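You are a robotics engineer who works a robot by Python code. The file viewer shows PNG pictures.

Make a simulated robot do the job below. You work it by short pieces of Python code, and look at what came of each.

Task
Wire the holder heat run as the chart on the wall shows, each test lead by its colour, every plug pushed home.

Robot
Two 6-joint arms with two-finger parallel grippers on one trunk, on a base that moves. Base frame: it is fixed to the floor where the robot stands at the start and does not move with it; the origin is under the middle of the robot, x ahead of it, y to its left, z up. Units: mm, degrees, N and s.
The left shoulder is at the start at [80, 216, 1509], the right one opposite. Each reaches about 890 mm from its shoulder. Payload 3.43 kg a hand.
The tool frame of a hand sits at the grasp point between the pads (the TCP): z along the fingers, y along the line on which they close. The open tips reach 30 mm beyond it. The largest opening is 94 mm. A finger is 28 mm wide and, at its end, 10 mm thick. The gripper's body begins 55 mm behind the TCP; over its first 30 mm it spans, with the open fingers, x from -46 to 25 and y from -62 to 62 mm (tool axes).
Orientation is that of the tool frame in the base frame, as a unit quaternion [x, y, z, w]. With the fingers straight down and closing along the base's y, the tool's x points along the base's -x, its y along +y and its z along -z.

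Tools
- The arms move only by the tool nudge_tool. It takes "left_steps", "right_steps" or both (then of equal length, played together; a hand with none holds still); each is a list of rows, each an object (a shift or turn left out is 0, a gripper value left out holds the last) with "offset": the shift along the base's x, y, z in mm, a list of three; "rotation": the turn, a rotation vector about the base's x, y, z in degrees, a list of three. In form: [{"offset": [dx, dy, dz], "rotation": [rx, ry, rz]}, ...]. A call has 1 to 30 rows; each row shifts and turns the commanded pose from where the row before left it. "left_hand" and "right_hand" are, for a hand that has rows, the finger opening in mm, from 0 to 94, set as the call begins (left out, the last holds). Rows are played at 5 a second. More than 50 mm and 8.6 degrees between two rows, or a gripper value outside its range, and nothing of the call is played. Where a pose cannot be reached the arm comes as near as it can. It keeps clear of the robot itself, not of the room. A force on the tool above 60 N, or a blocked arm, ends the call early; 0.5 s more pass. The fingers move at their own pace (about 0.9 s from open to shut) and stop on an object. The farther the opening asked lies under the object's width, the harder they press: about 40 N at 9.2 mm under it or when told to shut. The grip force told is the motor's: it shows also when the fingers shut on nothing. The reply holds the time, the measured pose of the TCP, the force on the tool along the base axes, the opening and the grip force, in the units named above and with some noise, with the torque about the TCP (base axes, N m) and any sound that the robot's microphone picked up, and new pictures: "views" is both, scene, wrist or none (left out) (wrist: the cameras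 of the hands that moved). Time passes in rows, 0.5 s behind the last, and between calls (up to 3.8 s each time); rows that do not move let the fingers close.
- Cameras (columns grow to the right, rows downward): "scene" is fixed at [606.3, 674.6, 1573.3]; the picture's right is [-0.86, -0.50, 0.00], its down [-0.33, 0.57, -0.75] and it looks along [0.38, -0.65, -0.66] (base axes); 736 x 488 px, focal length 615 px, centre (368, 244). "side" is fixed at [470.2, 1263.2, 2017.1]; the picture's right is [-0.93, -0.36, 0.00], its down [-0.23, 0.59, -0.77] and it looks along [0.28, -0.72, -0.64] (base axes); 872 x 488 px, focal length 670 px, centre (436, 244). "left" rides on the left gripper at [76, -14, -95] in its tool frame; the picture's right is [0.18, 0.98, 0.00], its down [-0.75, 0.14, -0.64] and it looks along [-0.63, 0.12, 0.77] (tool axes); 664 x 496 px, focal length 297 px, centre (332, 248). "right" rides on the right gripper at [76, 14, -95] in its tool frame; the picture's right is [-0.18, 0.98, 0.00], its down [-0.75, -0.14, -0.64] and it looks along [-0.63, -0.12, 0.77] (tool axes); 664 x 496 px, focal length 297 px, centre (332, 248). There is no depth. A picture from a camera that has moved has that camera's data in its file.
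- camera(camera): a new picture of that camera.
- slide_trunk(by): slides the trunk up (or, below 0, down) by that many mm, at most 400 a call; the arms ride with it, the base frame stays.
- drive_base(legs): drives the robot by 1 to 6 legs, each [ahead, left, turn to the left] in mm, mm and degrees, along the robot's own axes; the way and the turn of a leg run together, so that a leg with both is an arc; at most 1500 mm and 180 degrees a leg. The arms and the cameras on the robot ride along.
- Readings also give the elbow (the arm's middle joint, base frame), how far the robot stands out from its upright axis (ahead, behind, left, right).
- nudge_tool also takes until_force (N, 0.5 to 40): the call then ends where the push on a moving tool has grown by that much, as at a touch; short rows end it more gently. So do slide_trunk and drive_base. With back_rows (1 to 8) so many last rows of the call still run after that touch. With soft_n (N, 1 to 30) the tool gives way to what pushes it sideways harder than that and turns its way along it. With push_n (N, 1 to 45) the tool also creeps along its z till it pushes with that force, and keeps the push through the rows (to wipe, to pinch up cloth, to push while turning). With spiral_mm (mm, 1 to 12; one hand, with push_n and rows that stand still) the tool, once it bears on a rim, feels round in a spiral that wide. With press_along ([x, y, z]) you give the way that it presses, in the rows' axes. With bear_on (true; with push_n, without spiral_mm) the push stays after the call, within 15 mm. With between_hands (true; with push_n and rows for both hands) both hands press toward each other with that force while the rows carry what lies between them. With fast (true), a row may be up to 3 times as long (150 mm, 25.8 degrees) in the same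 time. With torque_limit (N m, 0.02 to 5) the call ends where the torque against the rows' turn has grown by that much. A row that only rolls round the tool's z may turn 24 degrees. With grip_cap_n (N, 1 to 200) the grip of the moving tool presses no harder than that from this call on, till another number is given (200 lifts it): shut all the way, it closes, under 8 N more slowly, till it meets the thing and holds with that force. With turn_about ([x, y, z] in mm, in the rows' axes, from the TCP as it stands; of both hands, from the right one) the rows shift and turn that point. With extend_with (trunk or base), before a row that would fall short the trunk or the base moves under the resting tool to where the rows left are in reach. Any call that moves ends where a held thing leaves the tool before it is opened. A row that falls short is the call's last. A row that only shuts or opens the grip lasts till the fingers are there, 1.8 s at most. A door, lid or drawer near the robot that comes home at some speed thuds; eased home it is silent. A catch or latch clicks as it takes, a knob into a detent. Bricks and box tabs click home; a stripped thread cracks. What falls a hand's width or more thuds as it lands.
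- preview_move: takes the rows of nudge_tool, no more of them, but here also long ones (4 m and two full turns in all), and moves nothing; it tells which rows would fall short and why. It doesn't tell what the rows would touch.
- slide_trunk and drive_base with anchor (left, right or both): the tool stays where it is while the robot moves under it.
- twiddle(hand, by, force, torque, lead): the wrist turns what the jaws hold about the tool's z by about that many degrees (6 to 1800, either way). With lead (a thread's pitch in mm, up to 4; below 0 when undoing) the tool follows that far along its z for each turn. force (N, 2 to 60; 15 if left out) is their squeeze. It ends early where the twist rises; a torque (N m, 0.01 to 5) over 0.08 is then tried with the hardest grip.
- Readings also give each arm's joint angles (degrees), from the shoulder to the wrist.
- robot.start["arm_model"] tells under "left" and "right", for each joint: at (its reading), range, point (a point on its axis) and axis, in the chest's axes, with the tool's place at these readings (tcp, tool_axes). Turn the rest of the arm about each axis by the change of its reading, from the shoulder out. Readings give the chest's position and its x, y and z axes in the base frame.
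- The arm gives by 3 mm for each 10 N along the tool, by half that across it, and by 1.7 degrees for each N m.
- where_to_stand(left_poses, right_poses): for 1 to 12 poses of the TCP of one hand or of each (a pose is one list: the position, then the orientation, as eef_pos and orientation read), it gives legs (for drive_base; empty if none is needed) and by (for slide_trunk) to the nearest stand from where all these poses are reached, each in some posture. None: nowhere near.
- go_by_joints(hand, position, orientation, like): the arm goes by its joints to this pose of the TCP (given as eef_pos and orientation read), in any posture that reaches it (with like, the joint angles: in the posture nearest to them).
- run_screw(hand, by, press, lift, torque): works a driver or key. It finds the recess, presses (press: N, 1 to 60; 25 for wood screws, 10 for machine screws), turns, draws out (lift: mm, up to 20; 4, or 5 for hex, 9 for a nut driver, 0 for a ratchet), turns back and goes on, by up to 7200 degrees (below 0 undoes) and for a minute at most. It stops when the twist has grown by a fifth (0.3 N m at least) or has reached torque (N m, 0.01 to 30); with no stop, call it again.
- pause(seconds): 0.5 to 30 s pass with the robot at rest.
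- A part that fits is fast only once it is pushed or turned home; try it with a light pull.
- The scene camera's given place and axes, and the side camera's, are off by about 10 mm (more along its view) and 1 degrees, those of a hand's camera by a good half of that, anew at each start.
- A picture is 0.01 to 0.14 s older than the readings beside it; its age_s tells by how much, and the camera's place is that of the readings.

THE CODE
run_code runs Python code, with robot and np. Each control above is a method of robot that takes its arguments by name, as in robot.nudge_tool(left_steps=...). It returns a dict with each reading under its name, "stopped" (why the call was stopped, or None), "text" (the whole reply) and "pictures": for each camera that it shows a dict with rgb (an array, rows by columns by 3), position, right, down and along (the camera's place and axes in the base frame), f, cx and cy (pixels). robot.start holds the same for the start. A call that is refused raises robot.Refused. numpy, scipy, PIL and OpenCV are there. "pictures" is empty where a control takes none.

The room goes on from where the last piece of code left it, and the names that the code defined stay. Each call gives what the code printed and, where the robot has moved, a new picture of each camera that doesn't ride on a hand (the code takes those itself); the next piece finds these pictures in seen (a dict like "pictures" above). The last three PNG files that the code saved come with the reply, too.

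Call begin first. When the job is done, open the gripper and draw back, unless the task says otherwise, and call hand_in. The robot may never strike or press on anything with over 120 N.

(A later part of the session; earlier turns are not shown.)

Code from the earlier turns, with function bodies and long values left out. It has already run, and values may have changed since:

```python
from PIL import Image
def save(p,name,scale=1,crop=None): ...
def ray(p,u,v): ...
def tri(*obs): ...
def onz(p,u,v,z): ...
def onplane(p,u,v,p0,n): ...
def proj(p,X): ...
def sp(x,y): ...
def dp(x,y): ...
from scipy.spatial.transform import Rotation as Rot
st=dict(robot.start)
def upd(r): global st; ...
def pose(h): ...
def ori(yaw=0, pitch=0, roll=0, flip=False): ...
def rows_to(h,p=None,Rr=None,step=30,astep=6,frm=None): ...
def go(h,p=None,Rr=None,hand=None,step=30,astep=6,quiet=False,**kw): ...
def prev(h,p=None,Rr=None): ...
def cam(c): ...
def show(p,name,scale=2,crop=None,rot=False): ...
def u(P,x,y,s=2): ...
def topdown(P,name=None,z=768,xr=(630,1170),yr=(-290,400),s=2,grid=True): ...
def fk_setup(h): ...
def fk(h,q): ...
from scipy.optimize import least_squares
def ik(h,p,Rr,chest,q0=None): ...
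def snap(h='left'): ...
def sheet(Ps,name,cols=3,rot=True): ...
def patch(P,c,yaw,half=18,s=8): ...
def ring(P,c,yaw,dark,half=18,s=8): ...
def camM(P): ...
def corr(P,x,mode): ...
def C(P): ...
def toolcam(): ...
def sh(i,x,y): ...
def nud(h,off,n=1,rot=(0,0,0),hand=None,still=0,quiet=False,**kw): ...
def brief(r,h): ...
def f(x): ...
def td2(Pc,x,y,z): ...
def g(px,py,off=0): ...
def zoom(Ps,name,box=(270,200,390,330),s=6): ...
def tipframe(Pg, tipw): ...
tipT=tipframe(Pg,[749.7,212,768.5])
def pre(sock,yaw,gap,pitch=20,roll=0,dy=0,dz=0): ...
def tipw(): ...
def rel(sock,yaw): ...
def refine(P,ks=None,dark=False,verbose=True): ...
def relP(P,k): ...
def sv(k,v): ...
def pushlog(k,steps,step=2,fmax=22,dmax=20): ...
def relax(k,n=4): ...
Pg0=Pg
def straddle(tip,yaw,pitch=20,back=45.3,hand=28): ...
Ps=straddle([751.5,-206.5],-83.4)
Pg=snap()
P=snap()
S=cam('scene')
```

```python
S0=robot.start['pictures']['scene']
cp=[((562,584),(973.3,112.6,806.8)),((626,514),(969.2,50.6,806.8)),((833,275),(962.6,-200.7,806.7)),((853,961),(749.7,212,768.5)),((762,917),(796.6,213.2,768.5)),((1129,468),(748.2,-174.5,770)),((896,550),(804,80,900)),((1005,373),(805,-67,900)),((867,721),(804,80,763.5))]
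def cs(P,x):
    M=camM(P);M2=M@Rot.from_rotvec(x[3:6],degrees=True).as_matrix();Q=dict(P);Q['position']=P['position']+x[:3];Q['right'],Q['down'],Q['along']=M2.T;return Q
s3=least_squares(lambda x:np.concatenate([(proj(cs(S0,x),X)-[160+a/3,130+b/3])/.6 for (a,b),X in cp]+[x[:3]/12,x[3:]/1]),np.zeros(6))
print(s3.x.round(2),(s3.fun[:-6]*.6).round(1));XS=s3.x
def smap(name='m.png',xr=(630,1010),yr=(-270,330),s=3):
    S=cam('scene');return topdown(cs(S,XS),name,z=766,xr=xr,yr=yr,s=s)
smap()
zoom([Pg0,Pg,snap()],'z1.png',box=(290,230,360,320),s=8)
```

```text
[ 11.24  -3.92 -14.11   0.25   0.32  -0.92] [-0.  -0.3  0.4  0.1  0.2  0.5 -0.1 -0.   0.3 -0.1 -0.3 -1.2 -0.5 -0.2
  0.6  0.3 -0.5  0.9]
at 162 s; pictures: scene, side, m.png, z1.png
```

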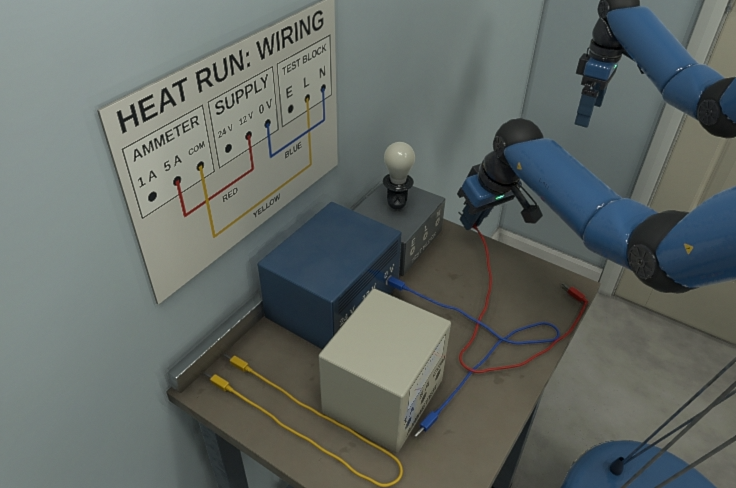

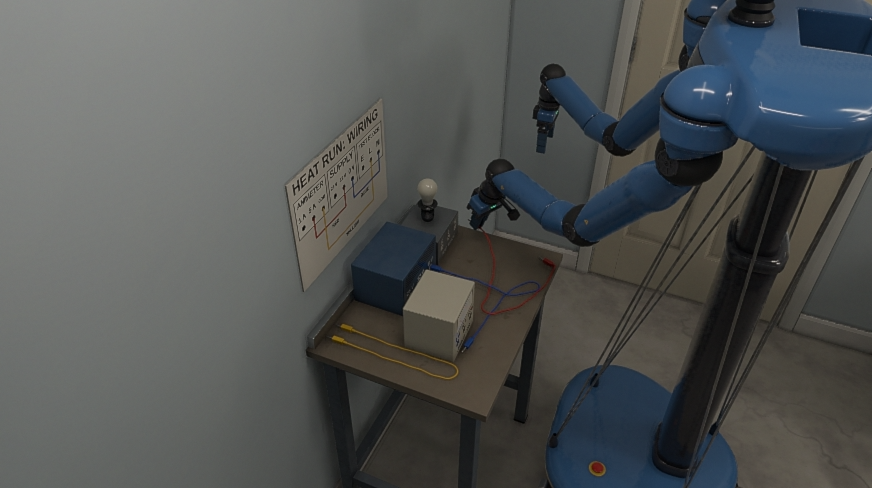

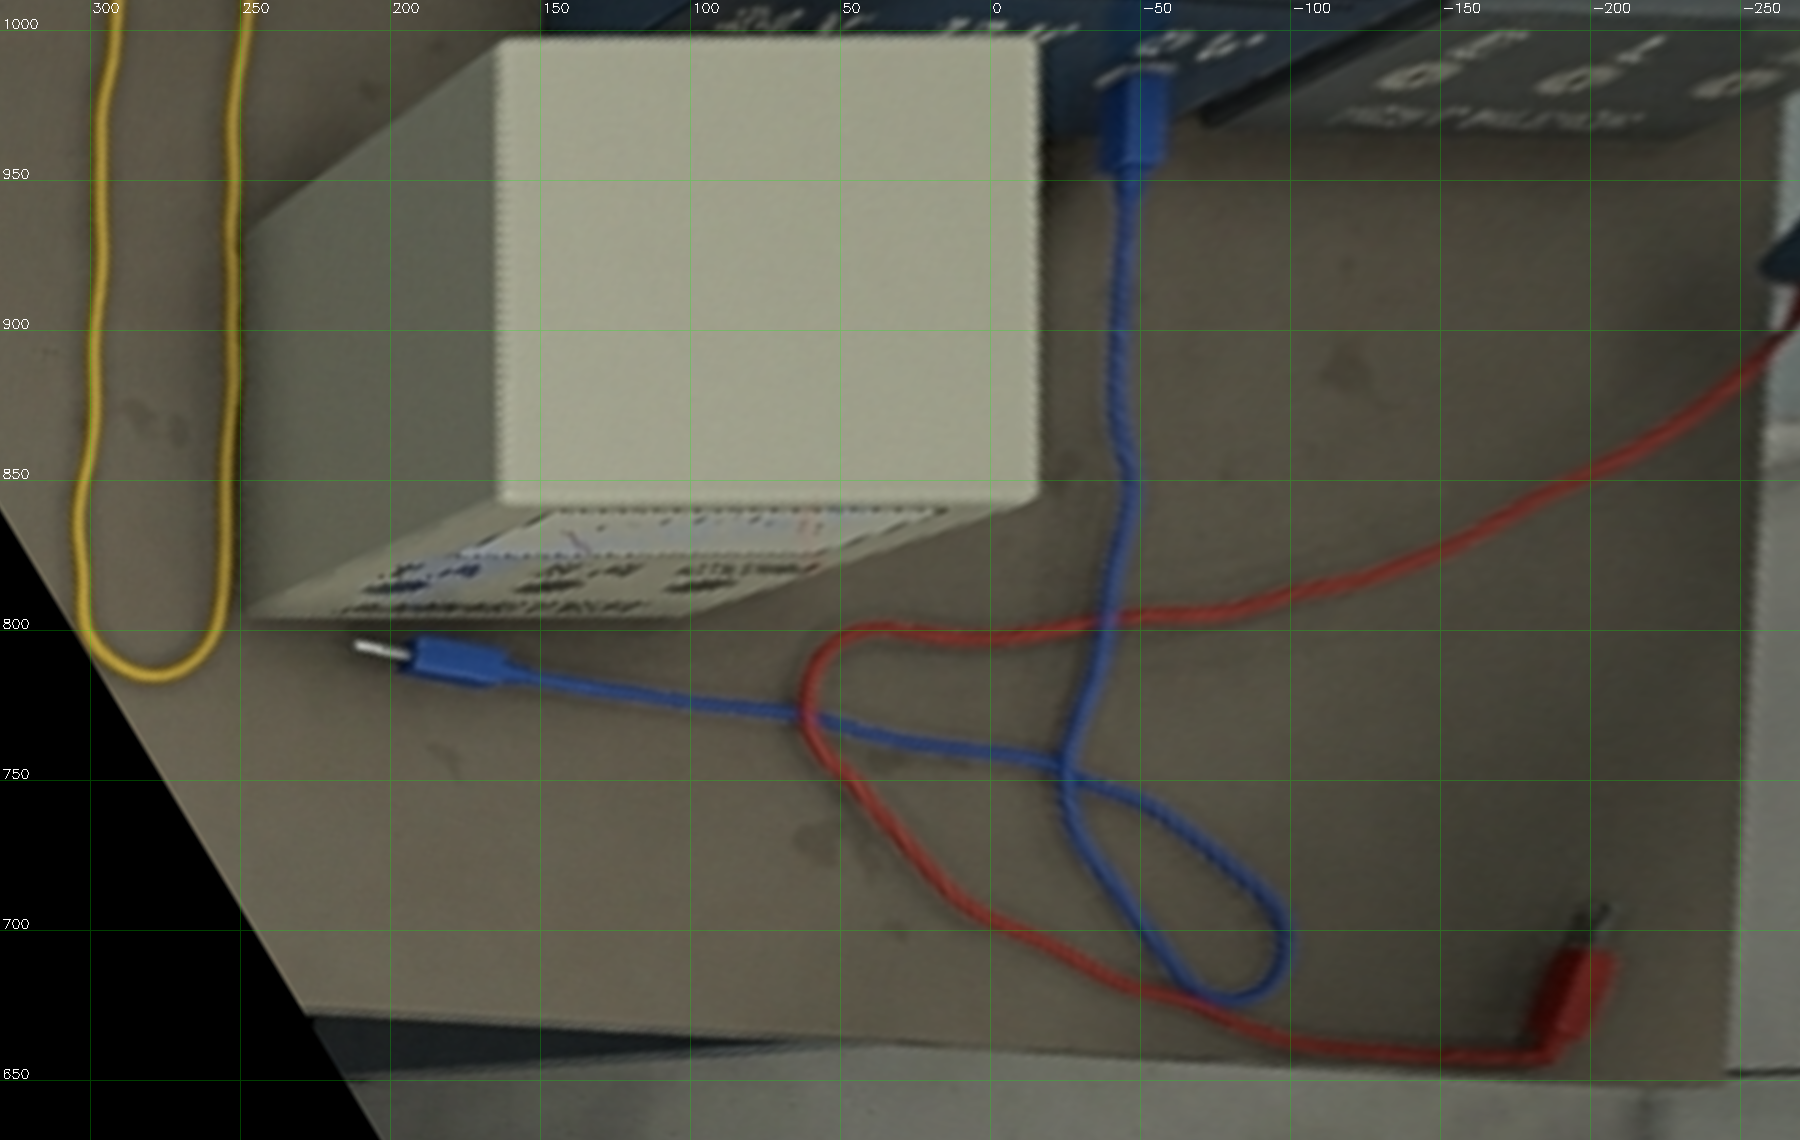

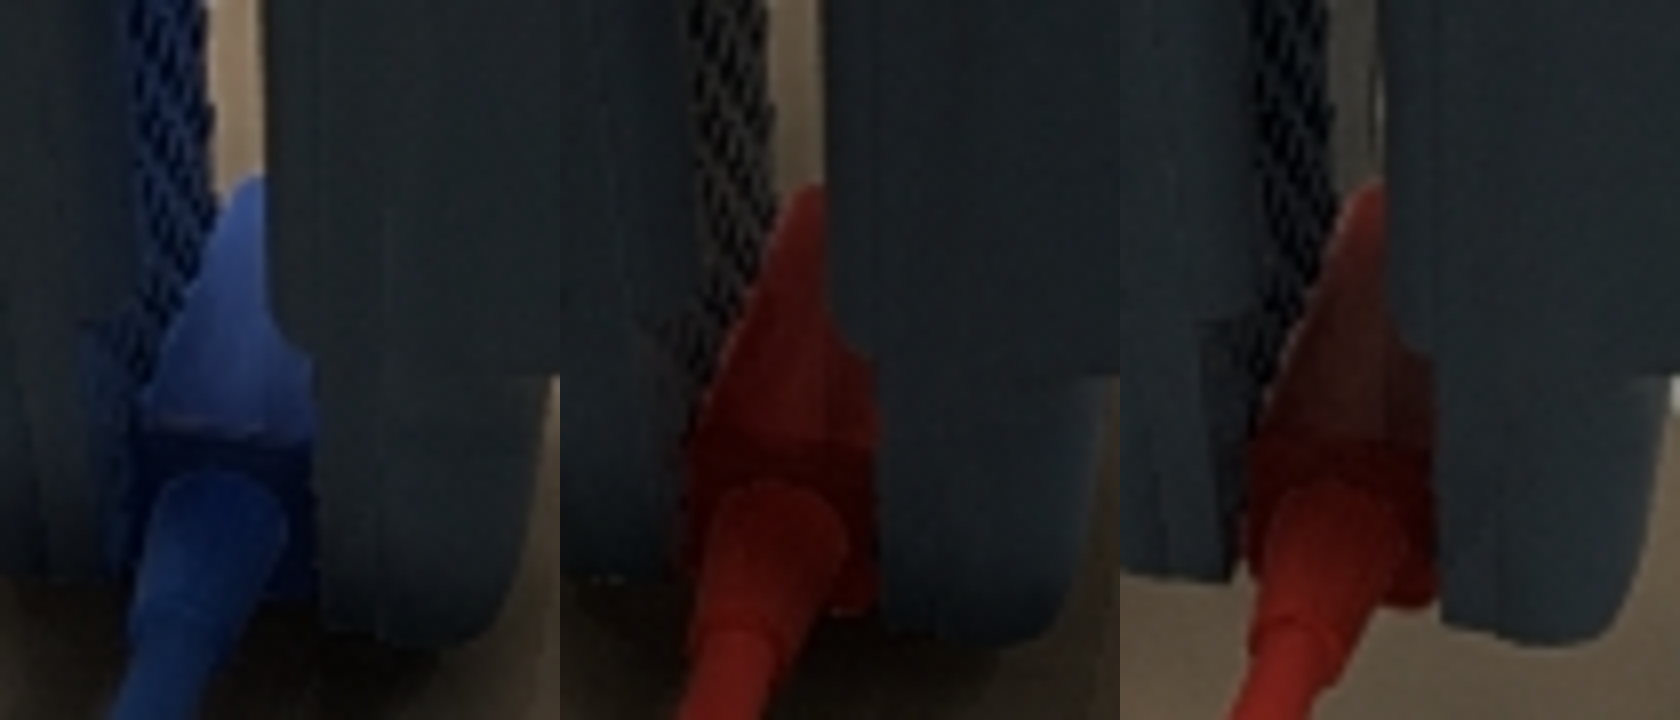

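```python
r=go('left',[893,-205,806],ori(-45,20),step=8,astep=3,until_force=5)
r=nud('left',[0,0,-16],n=10,until_force=2.5)
tip_r1=tipw();print(tip_r1)
r=nud('left',[0,0,0.3],hand=30,still=3,quiet=True)
r=nud('left',[-5,5,55],n=4)
P=snap();topdown(C(P),'b.png',z=768.5,xr=(860,950),yr=(-260,-170),s=8)
r=go('left',[760,-120,900],ori(-25,15),hand=40)
smap()
```

```text
left t 164.6 pos [ 893.5 -206.6  805.9] z [ 0.236 -0.239 -0.942] x [-0.665  0.667 -0.336] F [-0.2, -0.5, 0.0] T [-0.01, 0.01, -0.02] open 10.6 grip 39.8
left t 166.9 pos [ 893.9 -205.7  793.5] z [ 0.24  -0.24  -0.941] x [-0.665  0.665 -0.339] F [-0.6, -0.5, 0.2] T [-0.02, -0.01, 0.02] open 10.6 grip 40.3
   > stopped in row 9 (left hand): the force on the tool changed by as much as was asked; the commanded pose now lies on the row's line, as far along as the tool got
[ 925.78735834 -237.60609121  768.52425755]
left t 169.4 pos [ 888.3 -199.7  849.2] z [ 0.24  -0.24  -0.941] x [-0.665  0.665 -0.339] F [0.0, -0.3, -0.2] T [-0.01, -0.01, -0.03] open 29.5 grip 0.0
left t 171.6 pos [ 759.  -121.4  902.1] z [ 0.237 -0.105 -0.966] x [-0.875  0.409 -0.259] F [-0.2, 0.5, -0.6] T [-0.01, 0.01, 0.05] open 39.9 grip 0.0
at 172 s; pictures: scene, side, b.png, m.png
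```

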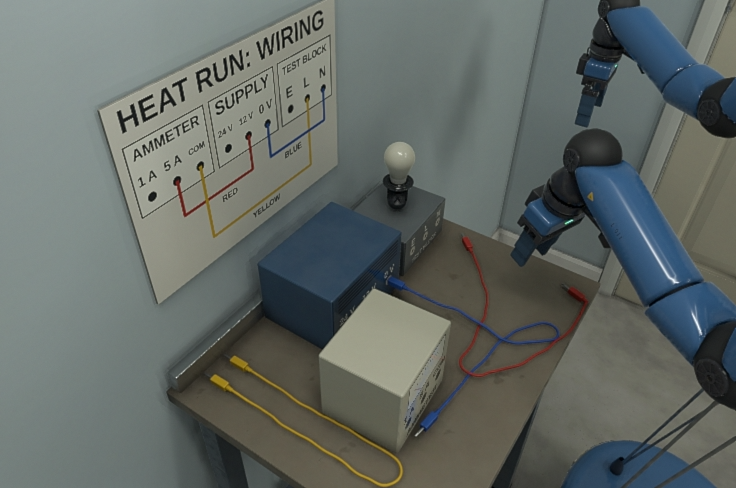

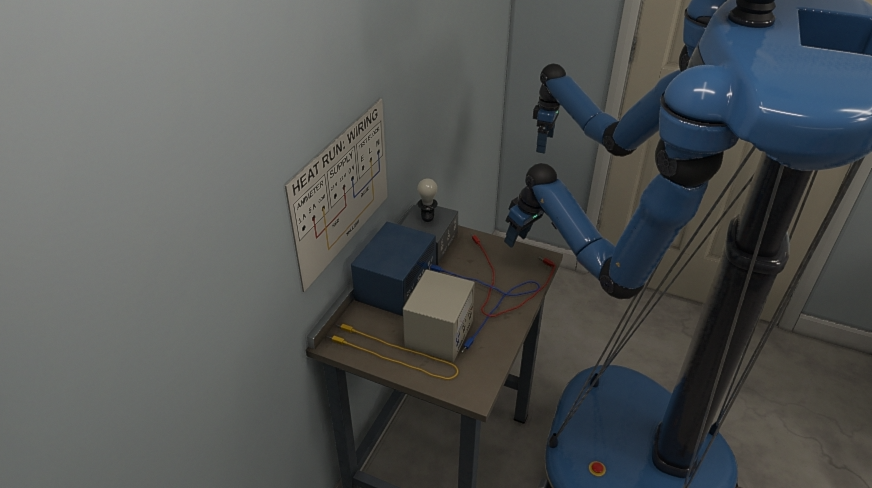

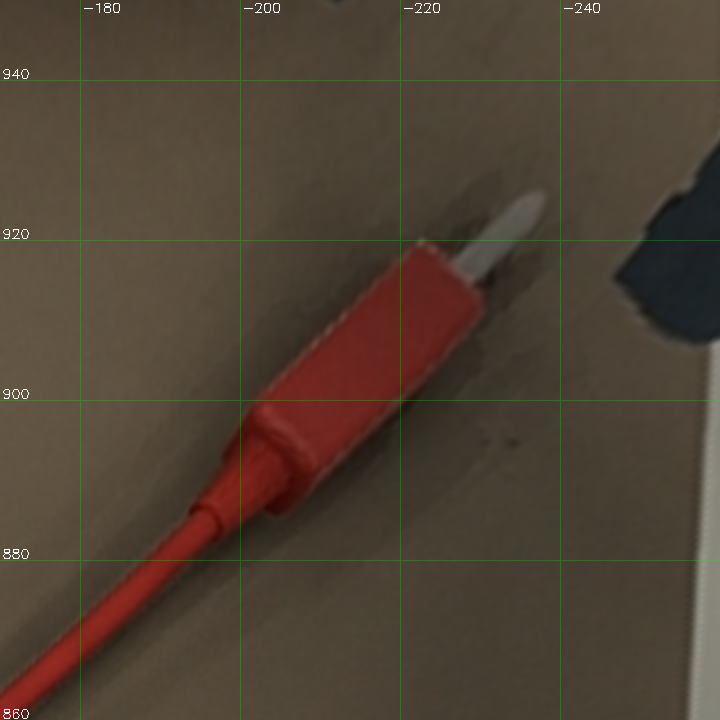

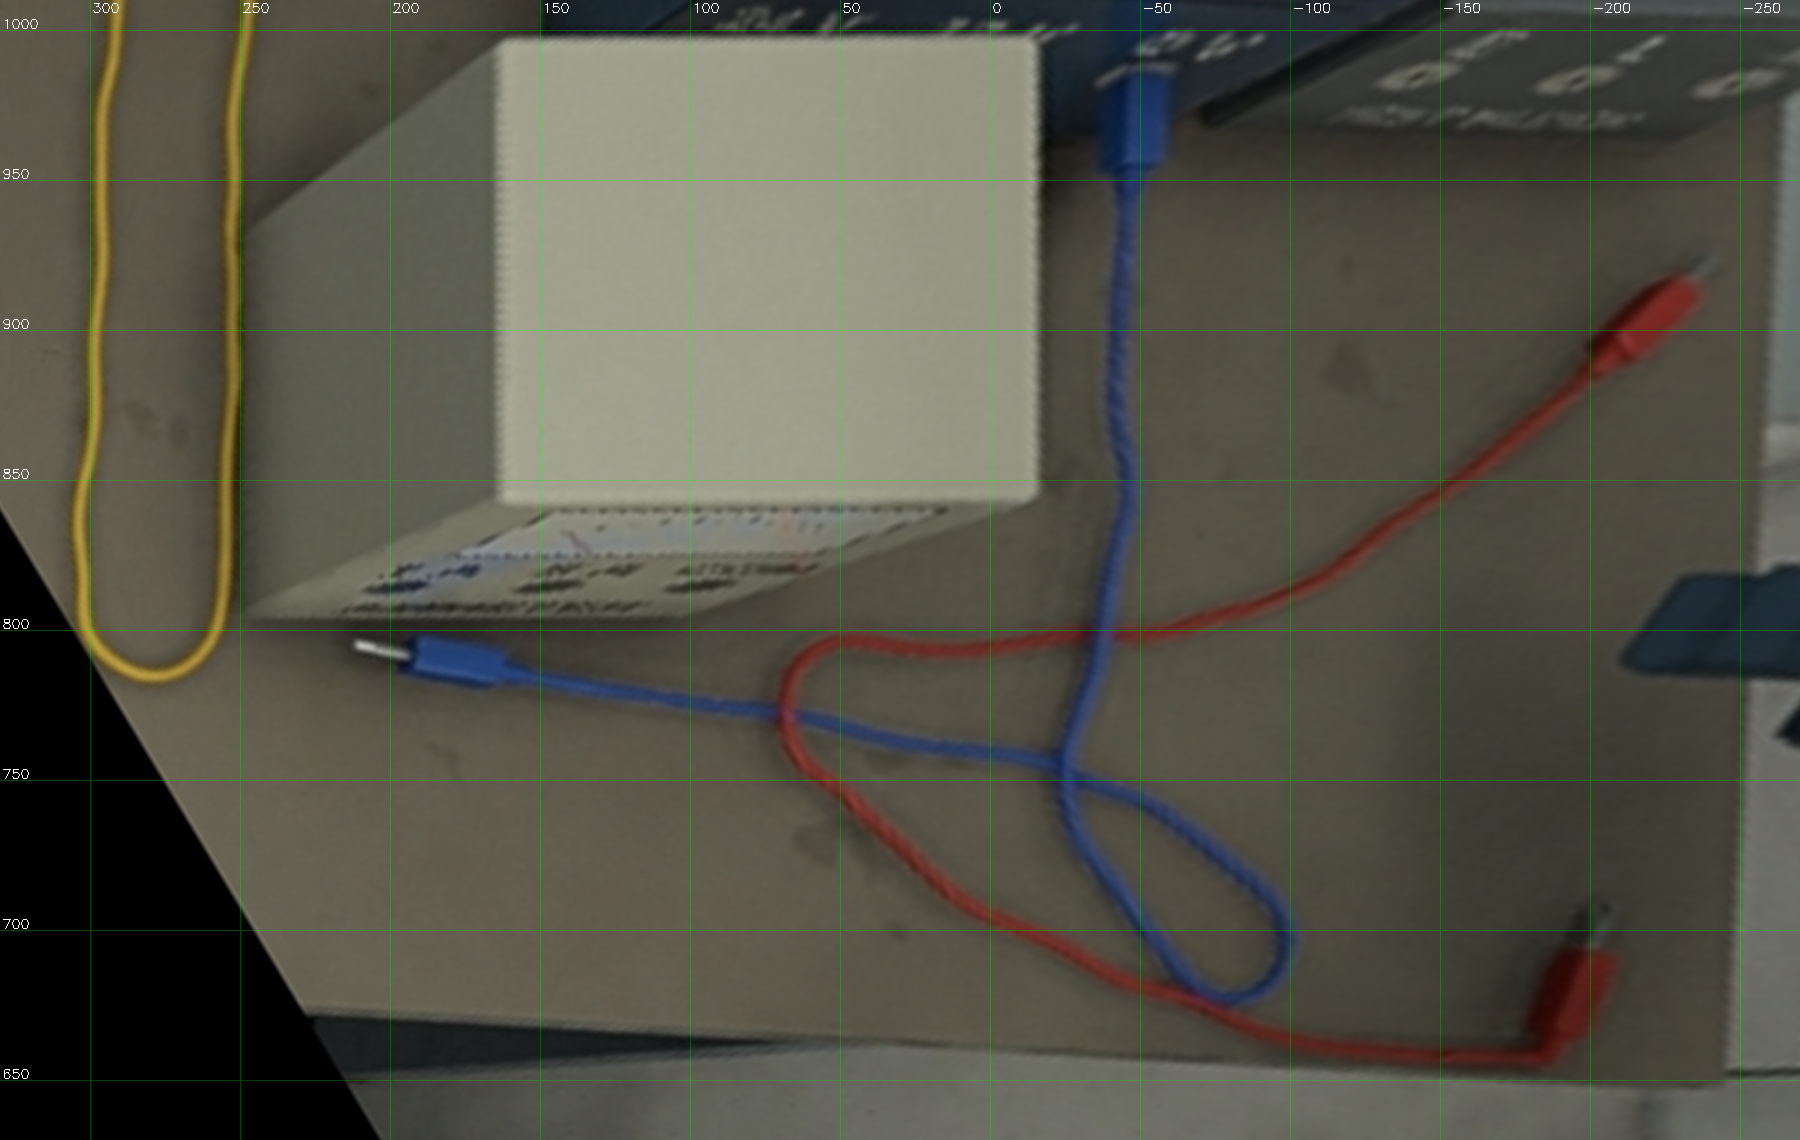

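```python
Pa=snap()
prev('left',[668,-185,850],ori(-25,20))
r=go('left',[668,-185,850],ori(-25,20))
P=snap();show(P,'a.png',1.5,rot=True)
r=go('left',[700,-150,850],ori(-70,20))
Pb=snap()
Image.fromarray(np.hstack([topdown(C(Q),None,z=768.5,xr=(640,730),yr=(-240,-150),s=10) for Q in(P,Pb)])).save('b.png')
```

```text
every row is in reach
left t 173.4 pos [ 667.5 -182.3  848.1] z [ 0.316 -0.142 -0.938] x [-0.851  0.395 -0.346] F [0.1, -0.1, -0.2] T [-0.01, 0.0, -0.01] open 39.9 grip 0.0
left t 176.1 pos [ 700.3 -152.4  849.5] z [ 0.116 -0.322 -0.94 ] x [-0.322  0.883 -0.342] F [-0.5, -0.4, 0.4] T [-0.01, 0.0, 0.01] open 39.9 grip 0.1
at 177 s; pictures: scene, side, a.png, b.png
```

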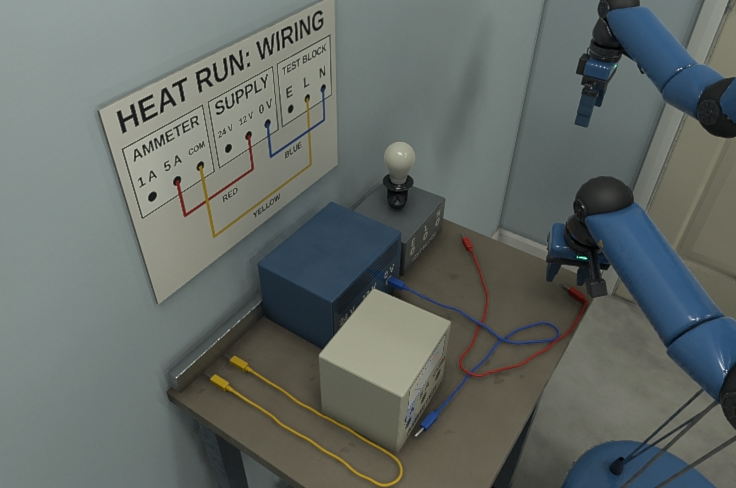

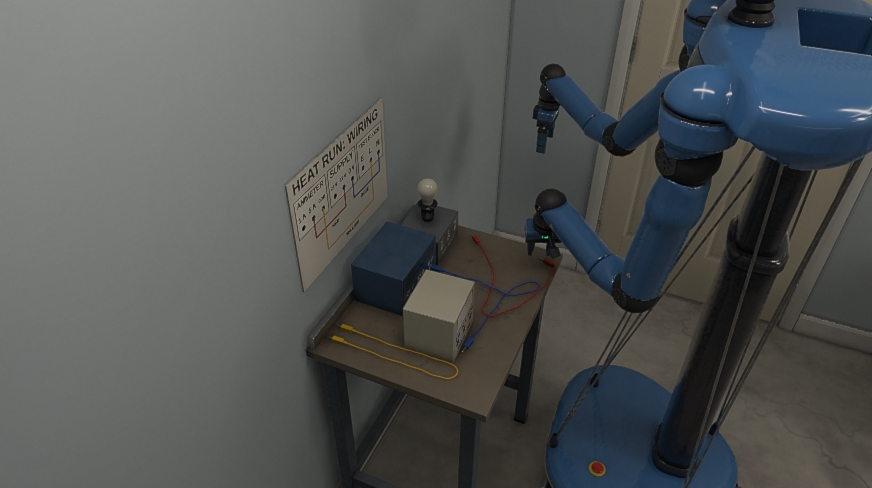

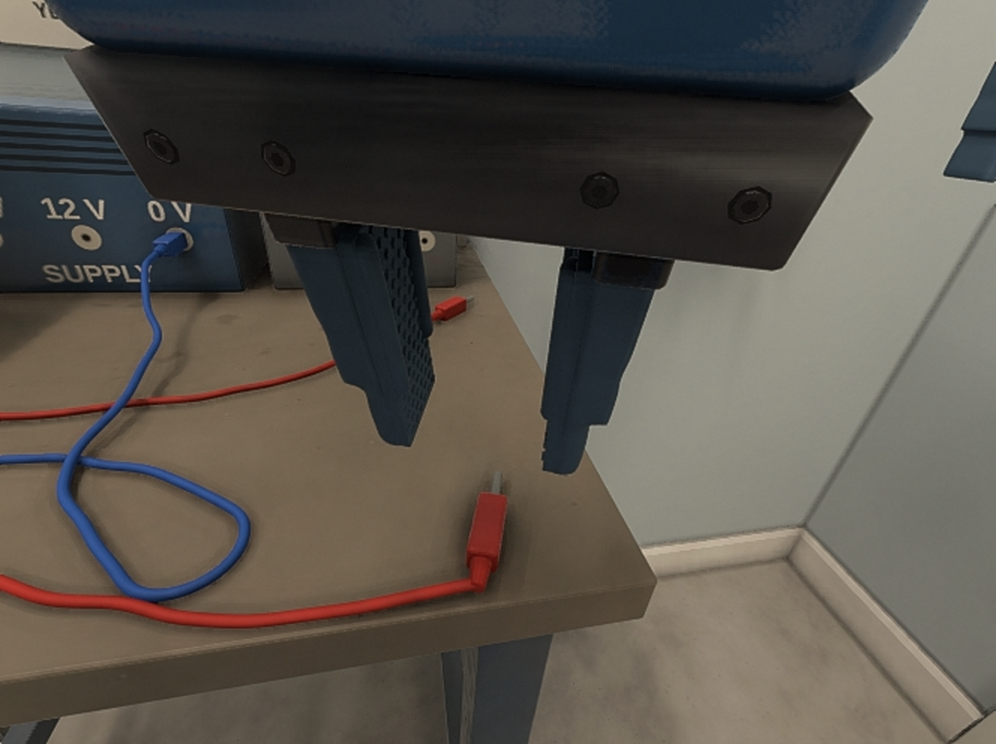

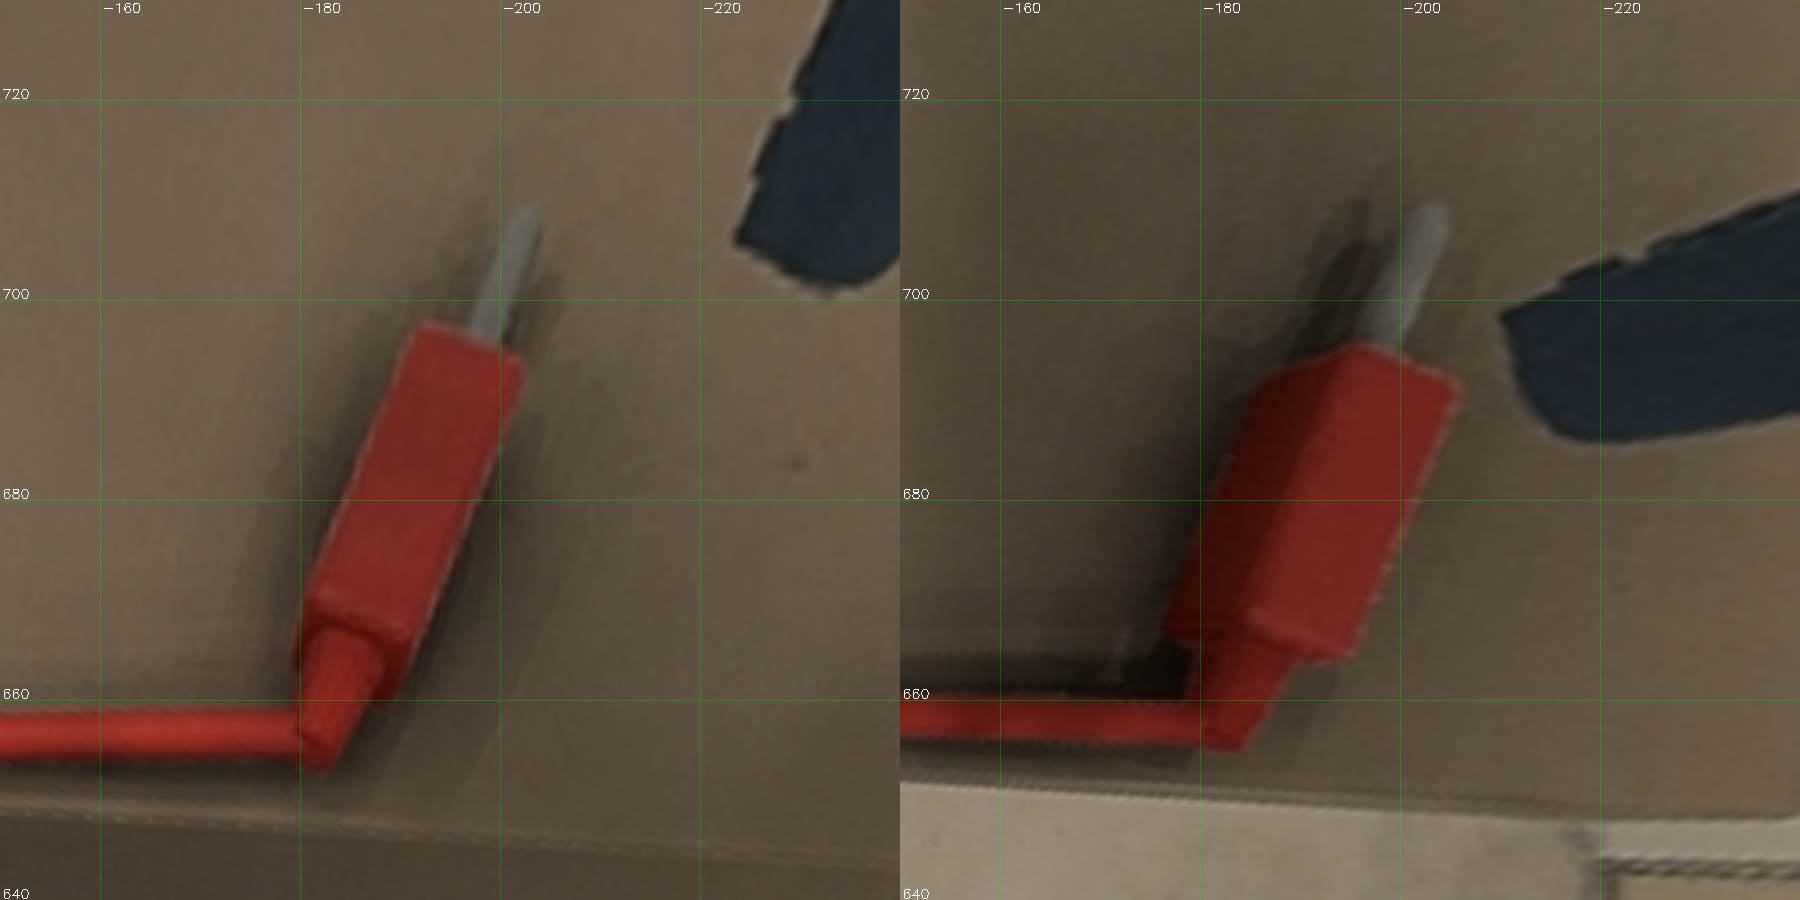

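```python
r=go('left',[667.5,-186,845],ori(-22.1,20),quiet=True)
Ps=straddle([709.5,-203.2],-22.1,back=45.8)
r=nud('left',[0,0,0.4],quiet=True)
r=nud('left',[0,0,0],hand=0,still=3)
Pg=snap()
r=nud('left',[10,10,30],n=4)
P=snap();zoom([Pg0,Pg,P],'z1.png',box=(290,230,360,320),s=8)
t=tipframe(Pg,[709.5,-203.2,768.5])
```

```text
left t 183.3 pos [ 667.1 -186.6  793.6] z [ 0.316 -0.128 -0.94 ] x [-0.87   0.356 -0.341] F [0.7, -0.9, 0.8] T [0.01, -0.01, 0.02] open 27.9 grip 0.0
   > stopped in row 9 (left hand): the force on the tool changed by as much as was asked; the commanded pose now lies on the row's line, as far along as the tool got
left t 185.9 pos [ 669.2 -188.6  793. ] z [ 0.317 -0.125 -0.94 ] x [-0.873  0.349 -0.341] F [-0.5, -0.6, 0.4] T [0.01, 0.04, -0.02] open 10.4 grip 39.7
   > left_mean force: [-0.05, 0.05, 0.06]
   > right_mean force: [-0.16, 0.17, 0.05]
left t 187.6 pos [ 679.3 -176.2  824.2] z [ 0.317 -0.125 -0.94 ] x [-0.873  0.349 -0.341] F [0.2, -0.7, -0.1] T [0.0, -0.01, 0.02] open 10.4 grip 39.9
tip in tool [-32.    1.3  37.6]
at 188 s; pictures: scene, side, z1.png
```

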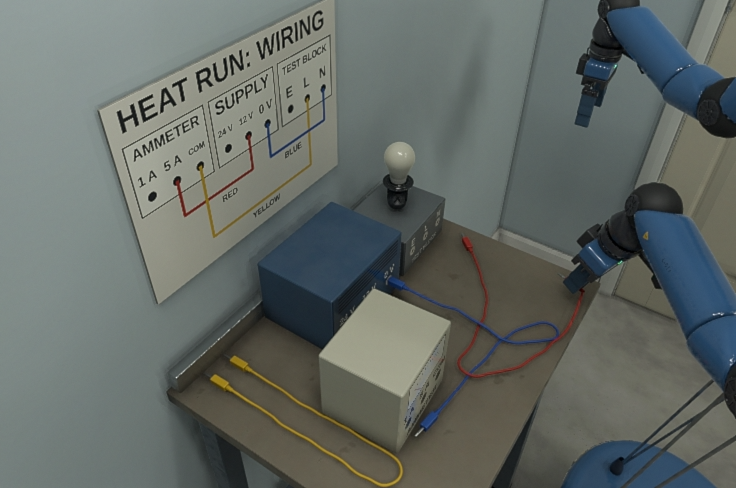

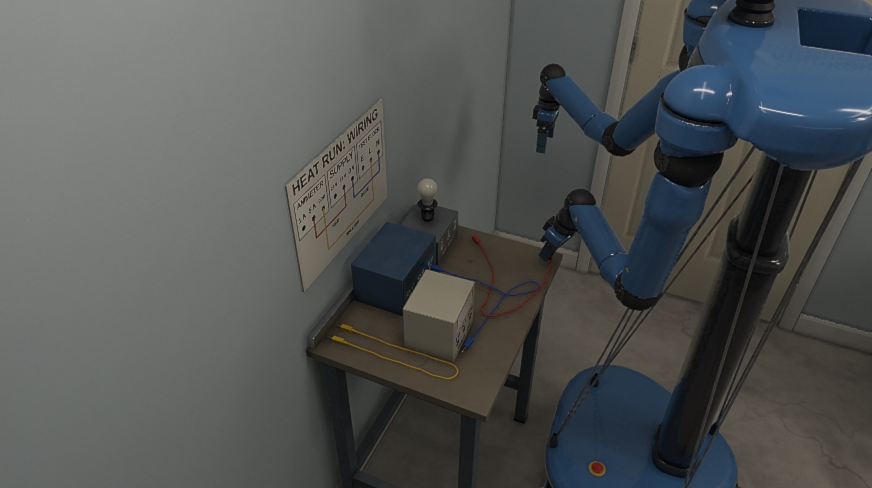

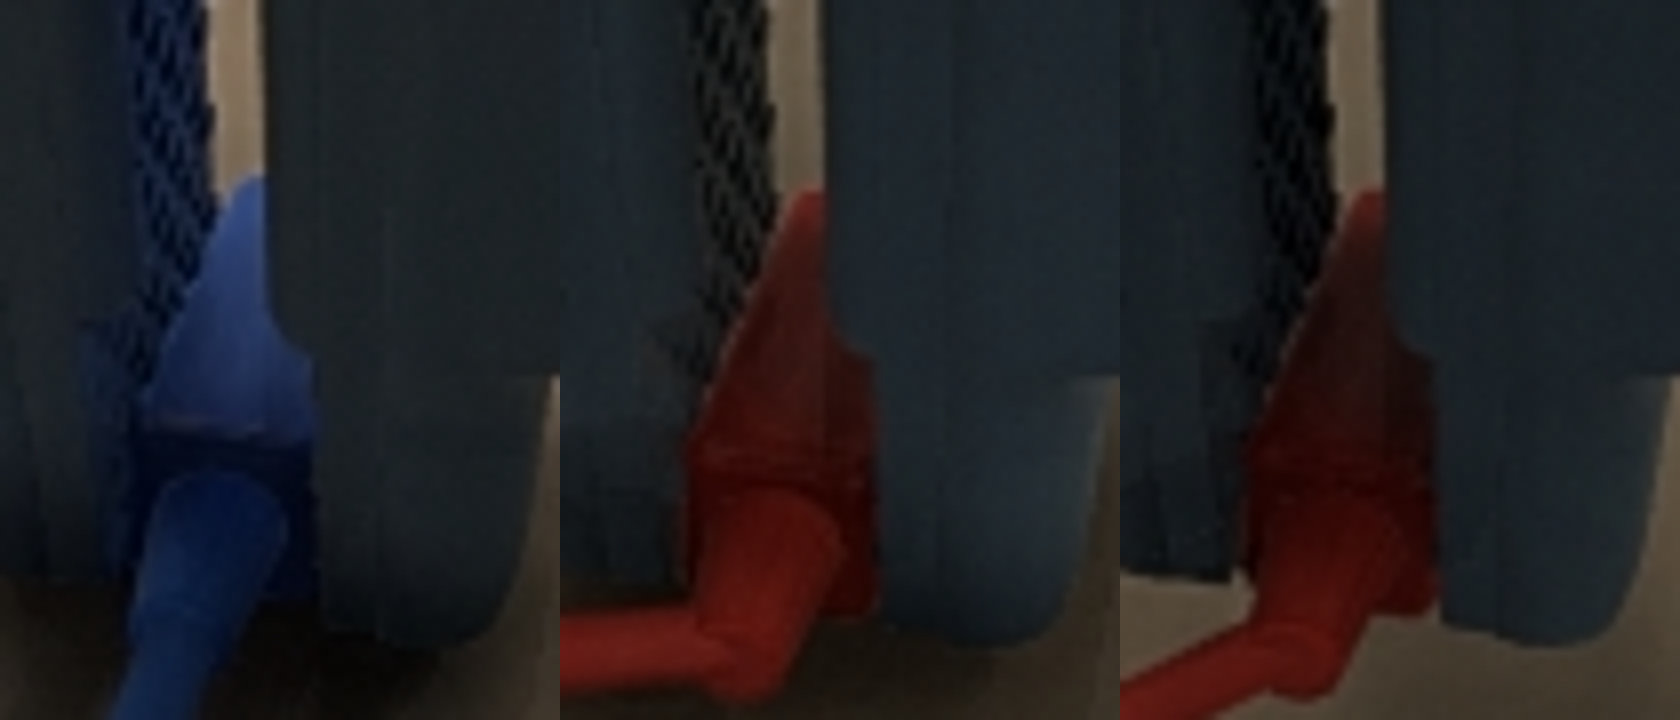

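```python
r=go('left',[700,-120,890],ori(-10,20),step=12,until_force=5,quiet=True)
r=go('left',[740,-10,945],ori(-3.5,20),step=12,until_force=5)
ch=np.array(st['chest position'])
for y_,t_ in [(-45,0),(-45,10),(135,0),(135,15)]:
    print(y_,t_,ik('right',[905,-217,792],ori(y_,t_),ch))
print(st['right_joint angles'])
smap()
```

```text
left t 197.8 pos [742.   -9.1 940.2] z [ 0.346 -0.016 -0.938] x [-0.936  0.054 -0.347] F [0.2, 0.5, -1.0] T [0.03, -0.02, -0.02] open 10.4 grip 40.1
-45 0 (array([ -8.,  25.,   0.,  59.,   0., -84.,  53.]), 0.0, array([ 596., -260., 1066.]))
-45 10 (array([-11.,  21.,   0.,  65.,  -8., -80.,  57.]), 0.0, array([ 572., -253., 1054.]))
135 0 (array([  -8.,   25.,    0.,   59.,    0.,  -84., -127.]), 0.0, array([ 596., -260., 1066.]))
135 15 (array([  -3.,   34.,    0.,   43.,   11.,  -87., -133.]), 0.0, array([ 642., -272., 1098.]))
[39.2, 27.2, 0.0, 78.8, 0.0, -106.0, -39.2]
at 198 s; pictures: scene, side, m.png
```

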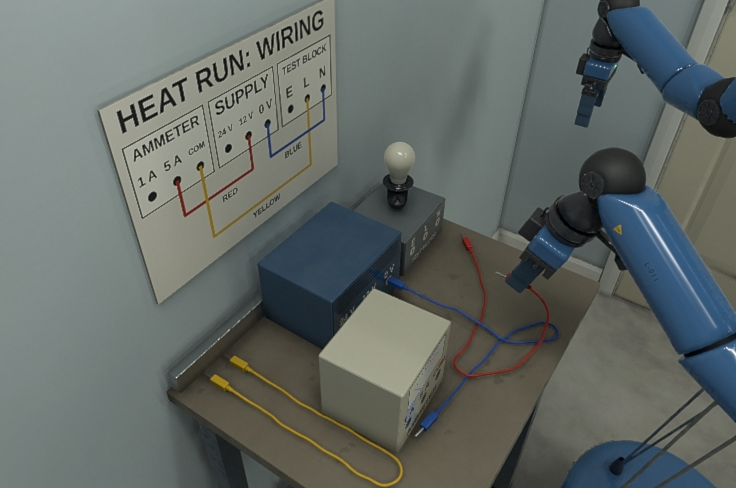

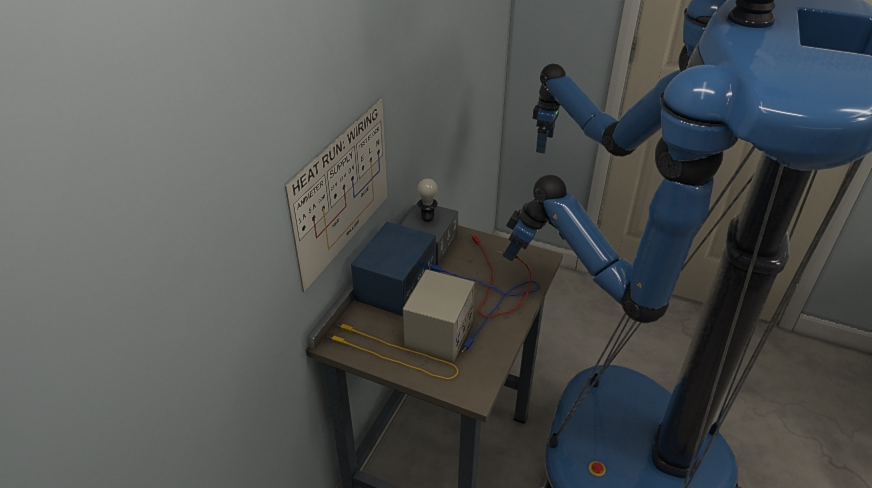

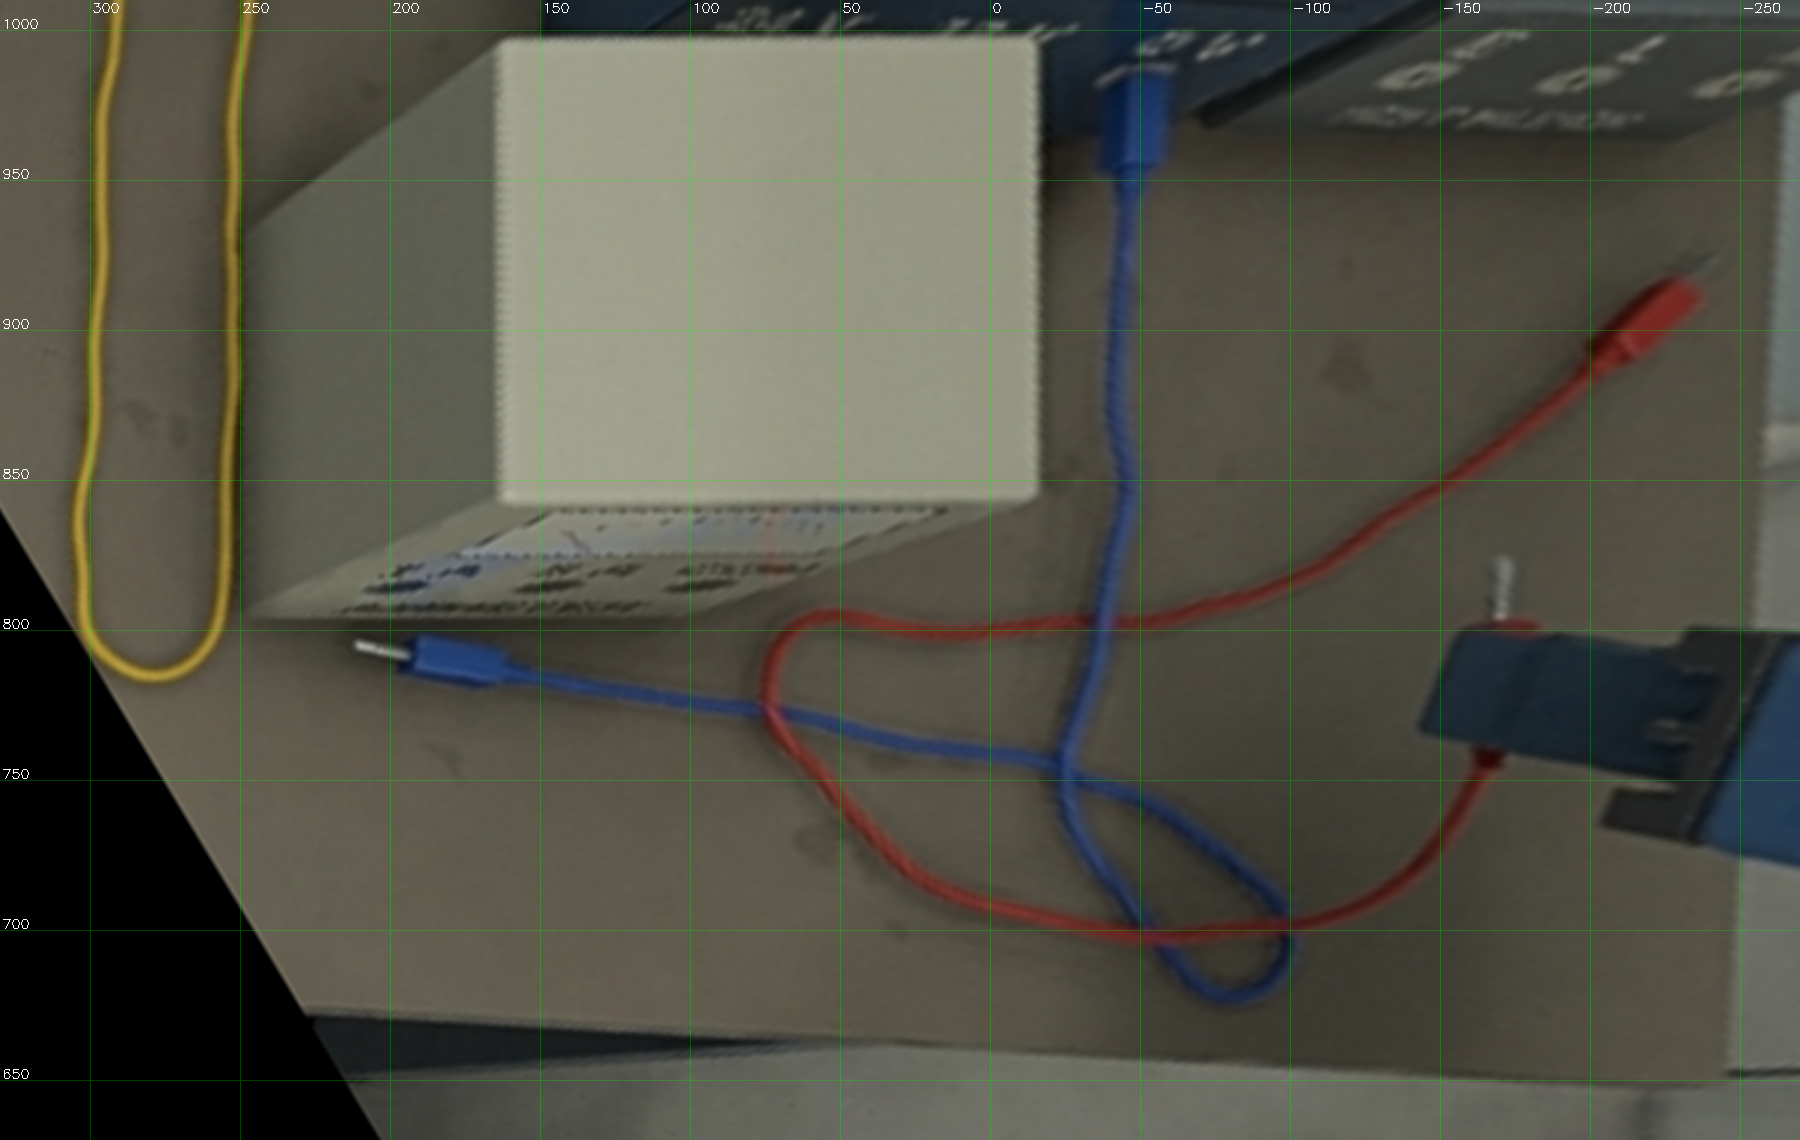

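```python
prev('right',[885,-290,880],ori(-45,10))
r=go('right',[885,-290,880],ori(-45,10),hand=36)
r=go('right',[899,-211,840],ori(-45,10),step=15,until_force=5)
PR=snap('right');show(PR,'a.png',1.5,rot=True);topdown(PR,'b.png',z=768.5,xr=(860,950),yr=(-260,-170),s=8)
```

```text
every row is in reach
right t 200.9 pos [ 886.1 -292.   879.9] z [ 0.119 -0.12  -0.986] x [-0.699  0.695 -0.169] F [0.3, -0.2, 0.6] T [-0.01, 0.01, 0.04] open 36.6 grip 0.1
right t 204.9 pos [ 898.3 -209.3  840.5] z [ 0.124 -0.123 -0.985] x [-0.694  0.699 -0.174] F [-0.2, -0.1, 0.1] T [0.0, -0.02, 0.02] open 36.6 grip 0.2
at 205 s; pictures: scene, side, a.png, b.png
```

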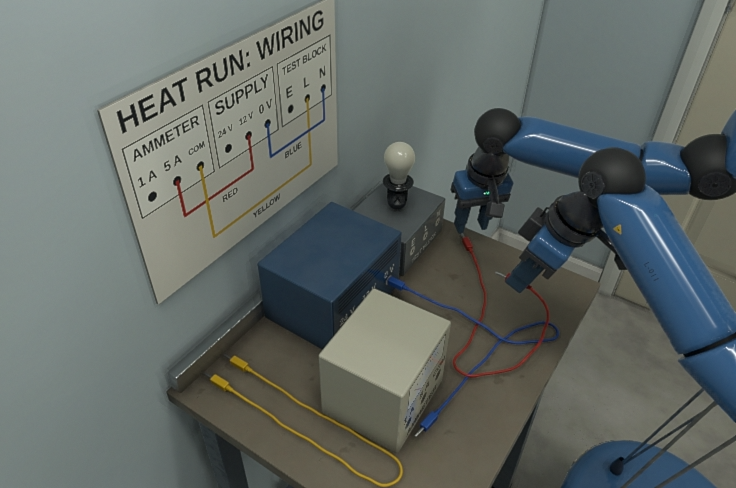

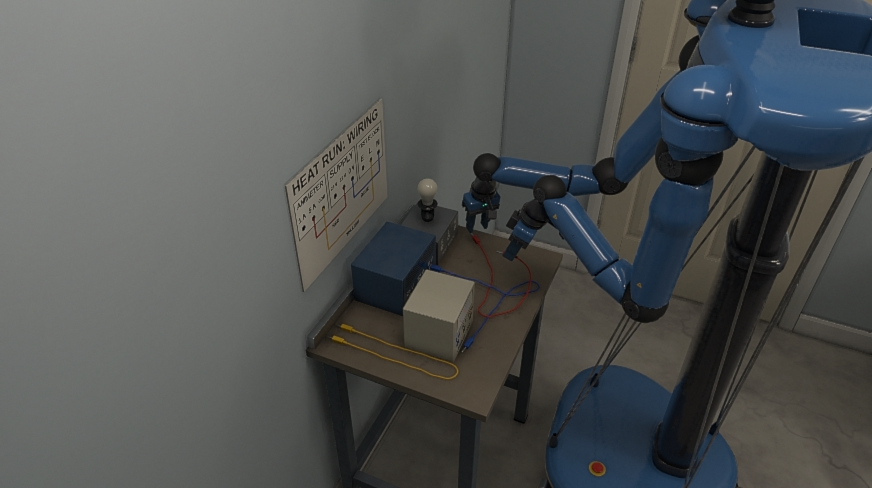

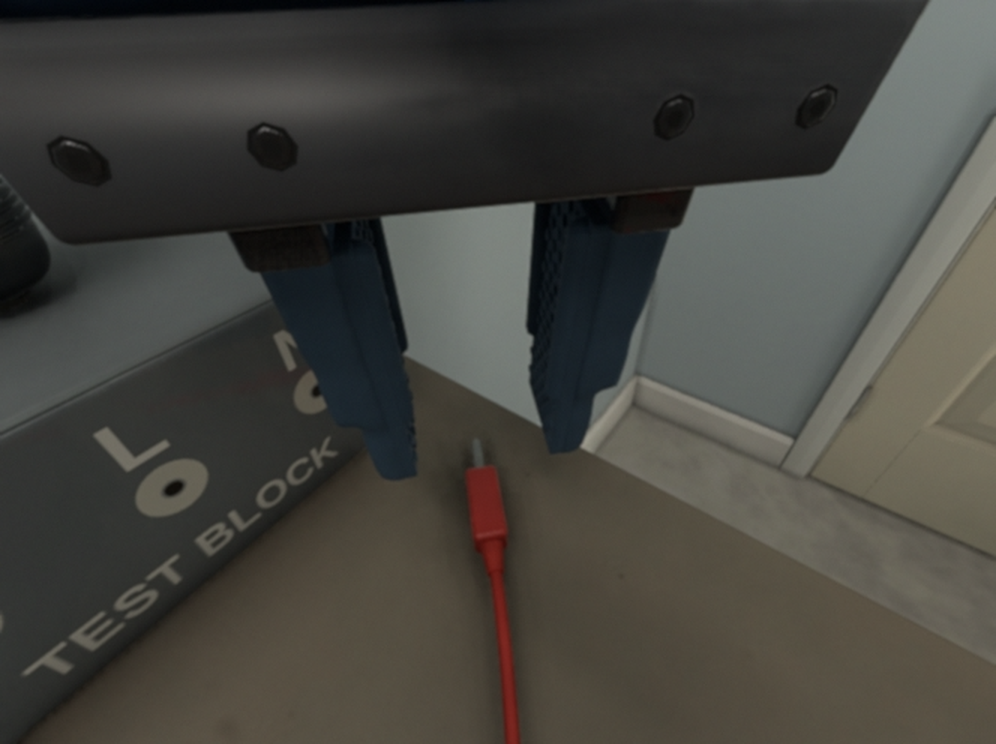

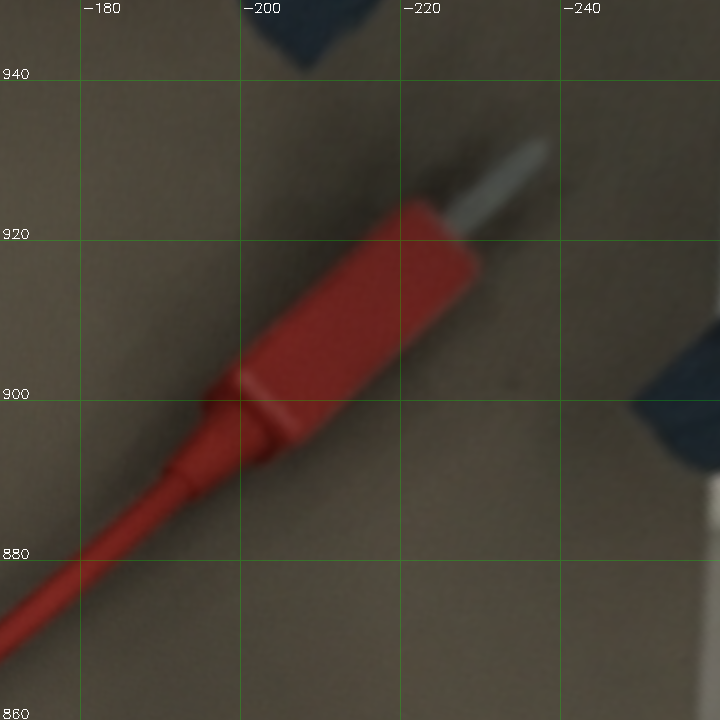

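```python
r=go('right',[899,-211,803],ori(-45,10),step=10,until_force=5,quiet=True)
r=nud('right',[0,0,-16],n=10,until_force=2.5)
r=nud('right',[0,0,0.5],quiet=True)
r=nud('right',[0,0,0],hand=0,still=3)
PRg=snap('right')
r=nud('right',[0,-10,12],n=3)
PR=snap('right');zoom([PRg,PR],'z1.png',box=(270,200,390,340),s=6)
```

```text
right t 209.9 pos [ 898.7 -211.4  792.7] z [ 0.129 -0.127 -0.984] x [-0.694  0.697 -0.18 ] F [0.1, -0.4, 0.8] T [-0.02, 0.03, 0.03] open 36.6 grip 0.1
   > stopped in row 10 (right hand): the force on the tool changed by as much as was asked; the commanded pose now lies on the row's line, as far along as the tool got
right t 211.8 pos [ 898.4 -211.6  793. ] z [ 0.128 -0.129 -0.983] x [-0.692  0.698 -0.181] F [0.8, 0.4, -0.1] T [0.03, -0.05, 0.02] open 10.7 grip 40.4
   > left_mean force: [0.25, -0.18, -0.09]
   > right_mean force: [-0.07, 0.16, 0.31]
right t 213.4 pos [ 899.9 -221.1  804.6] z [ 0.126 -0.128 -0.984] x [-0.695  0.697 -0.179] F [0.0, 0.7, -0.6] T [0.05, -0.03, 0.02] open 10.5 grip 40.1
at 214 s; pictures: scene, side, z1.png
```

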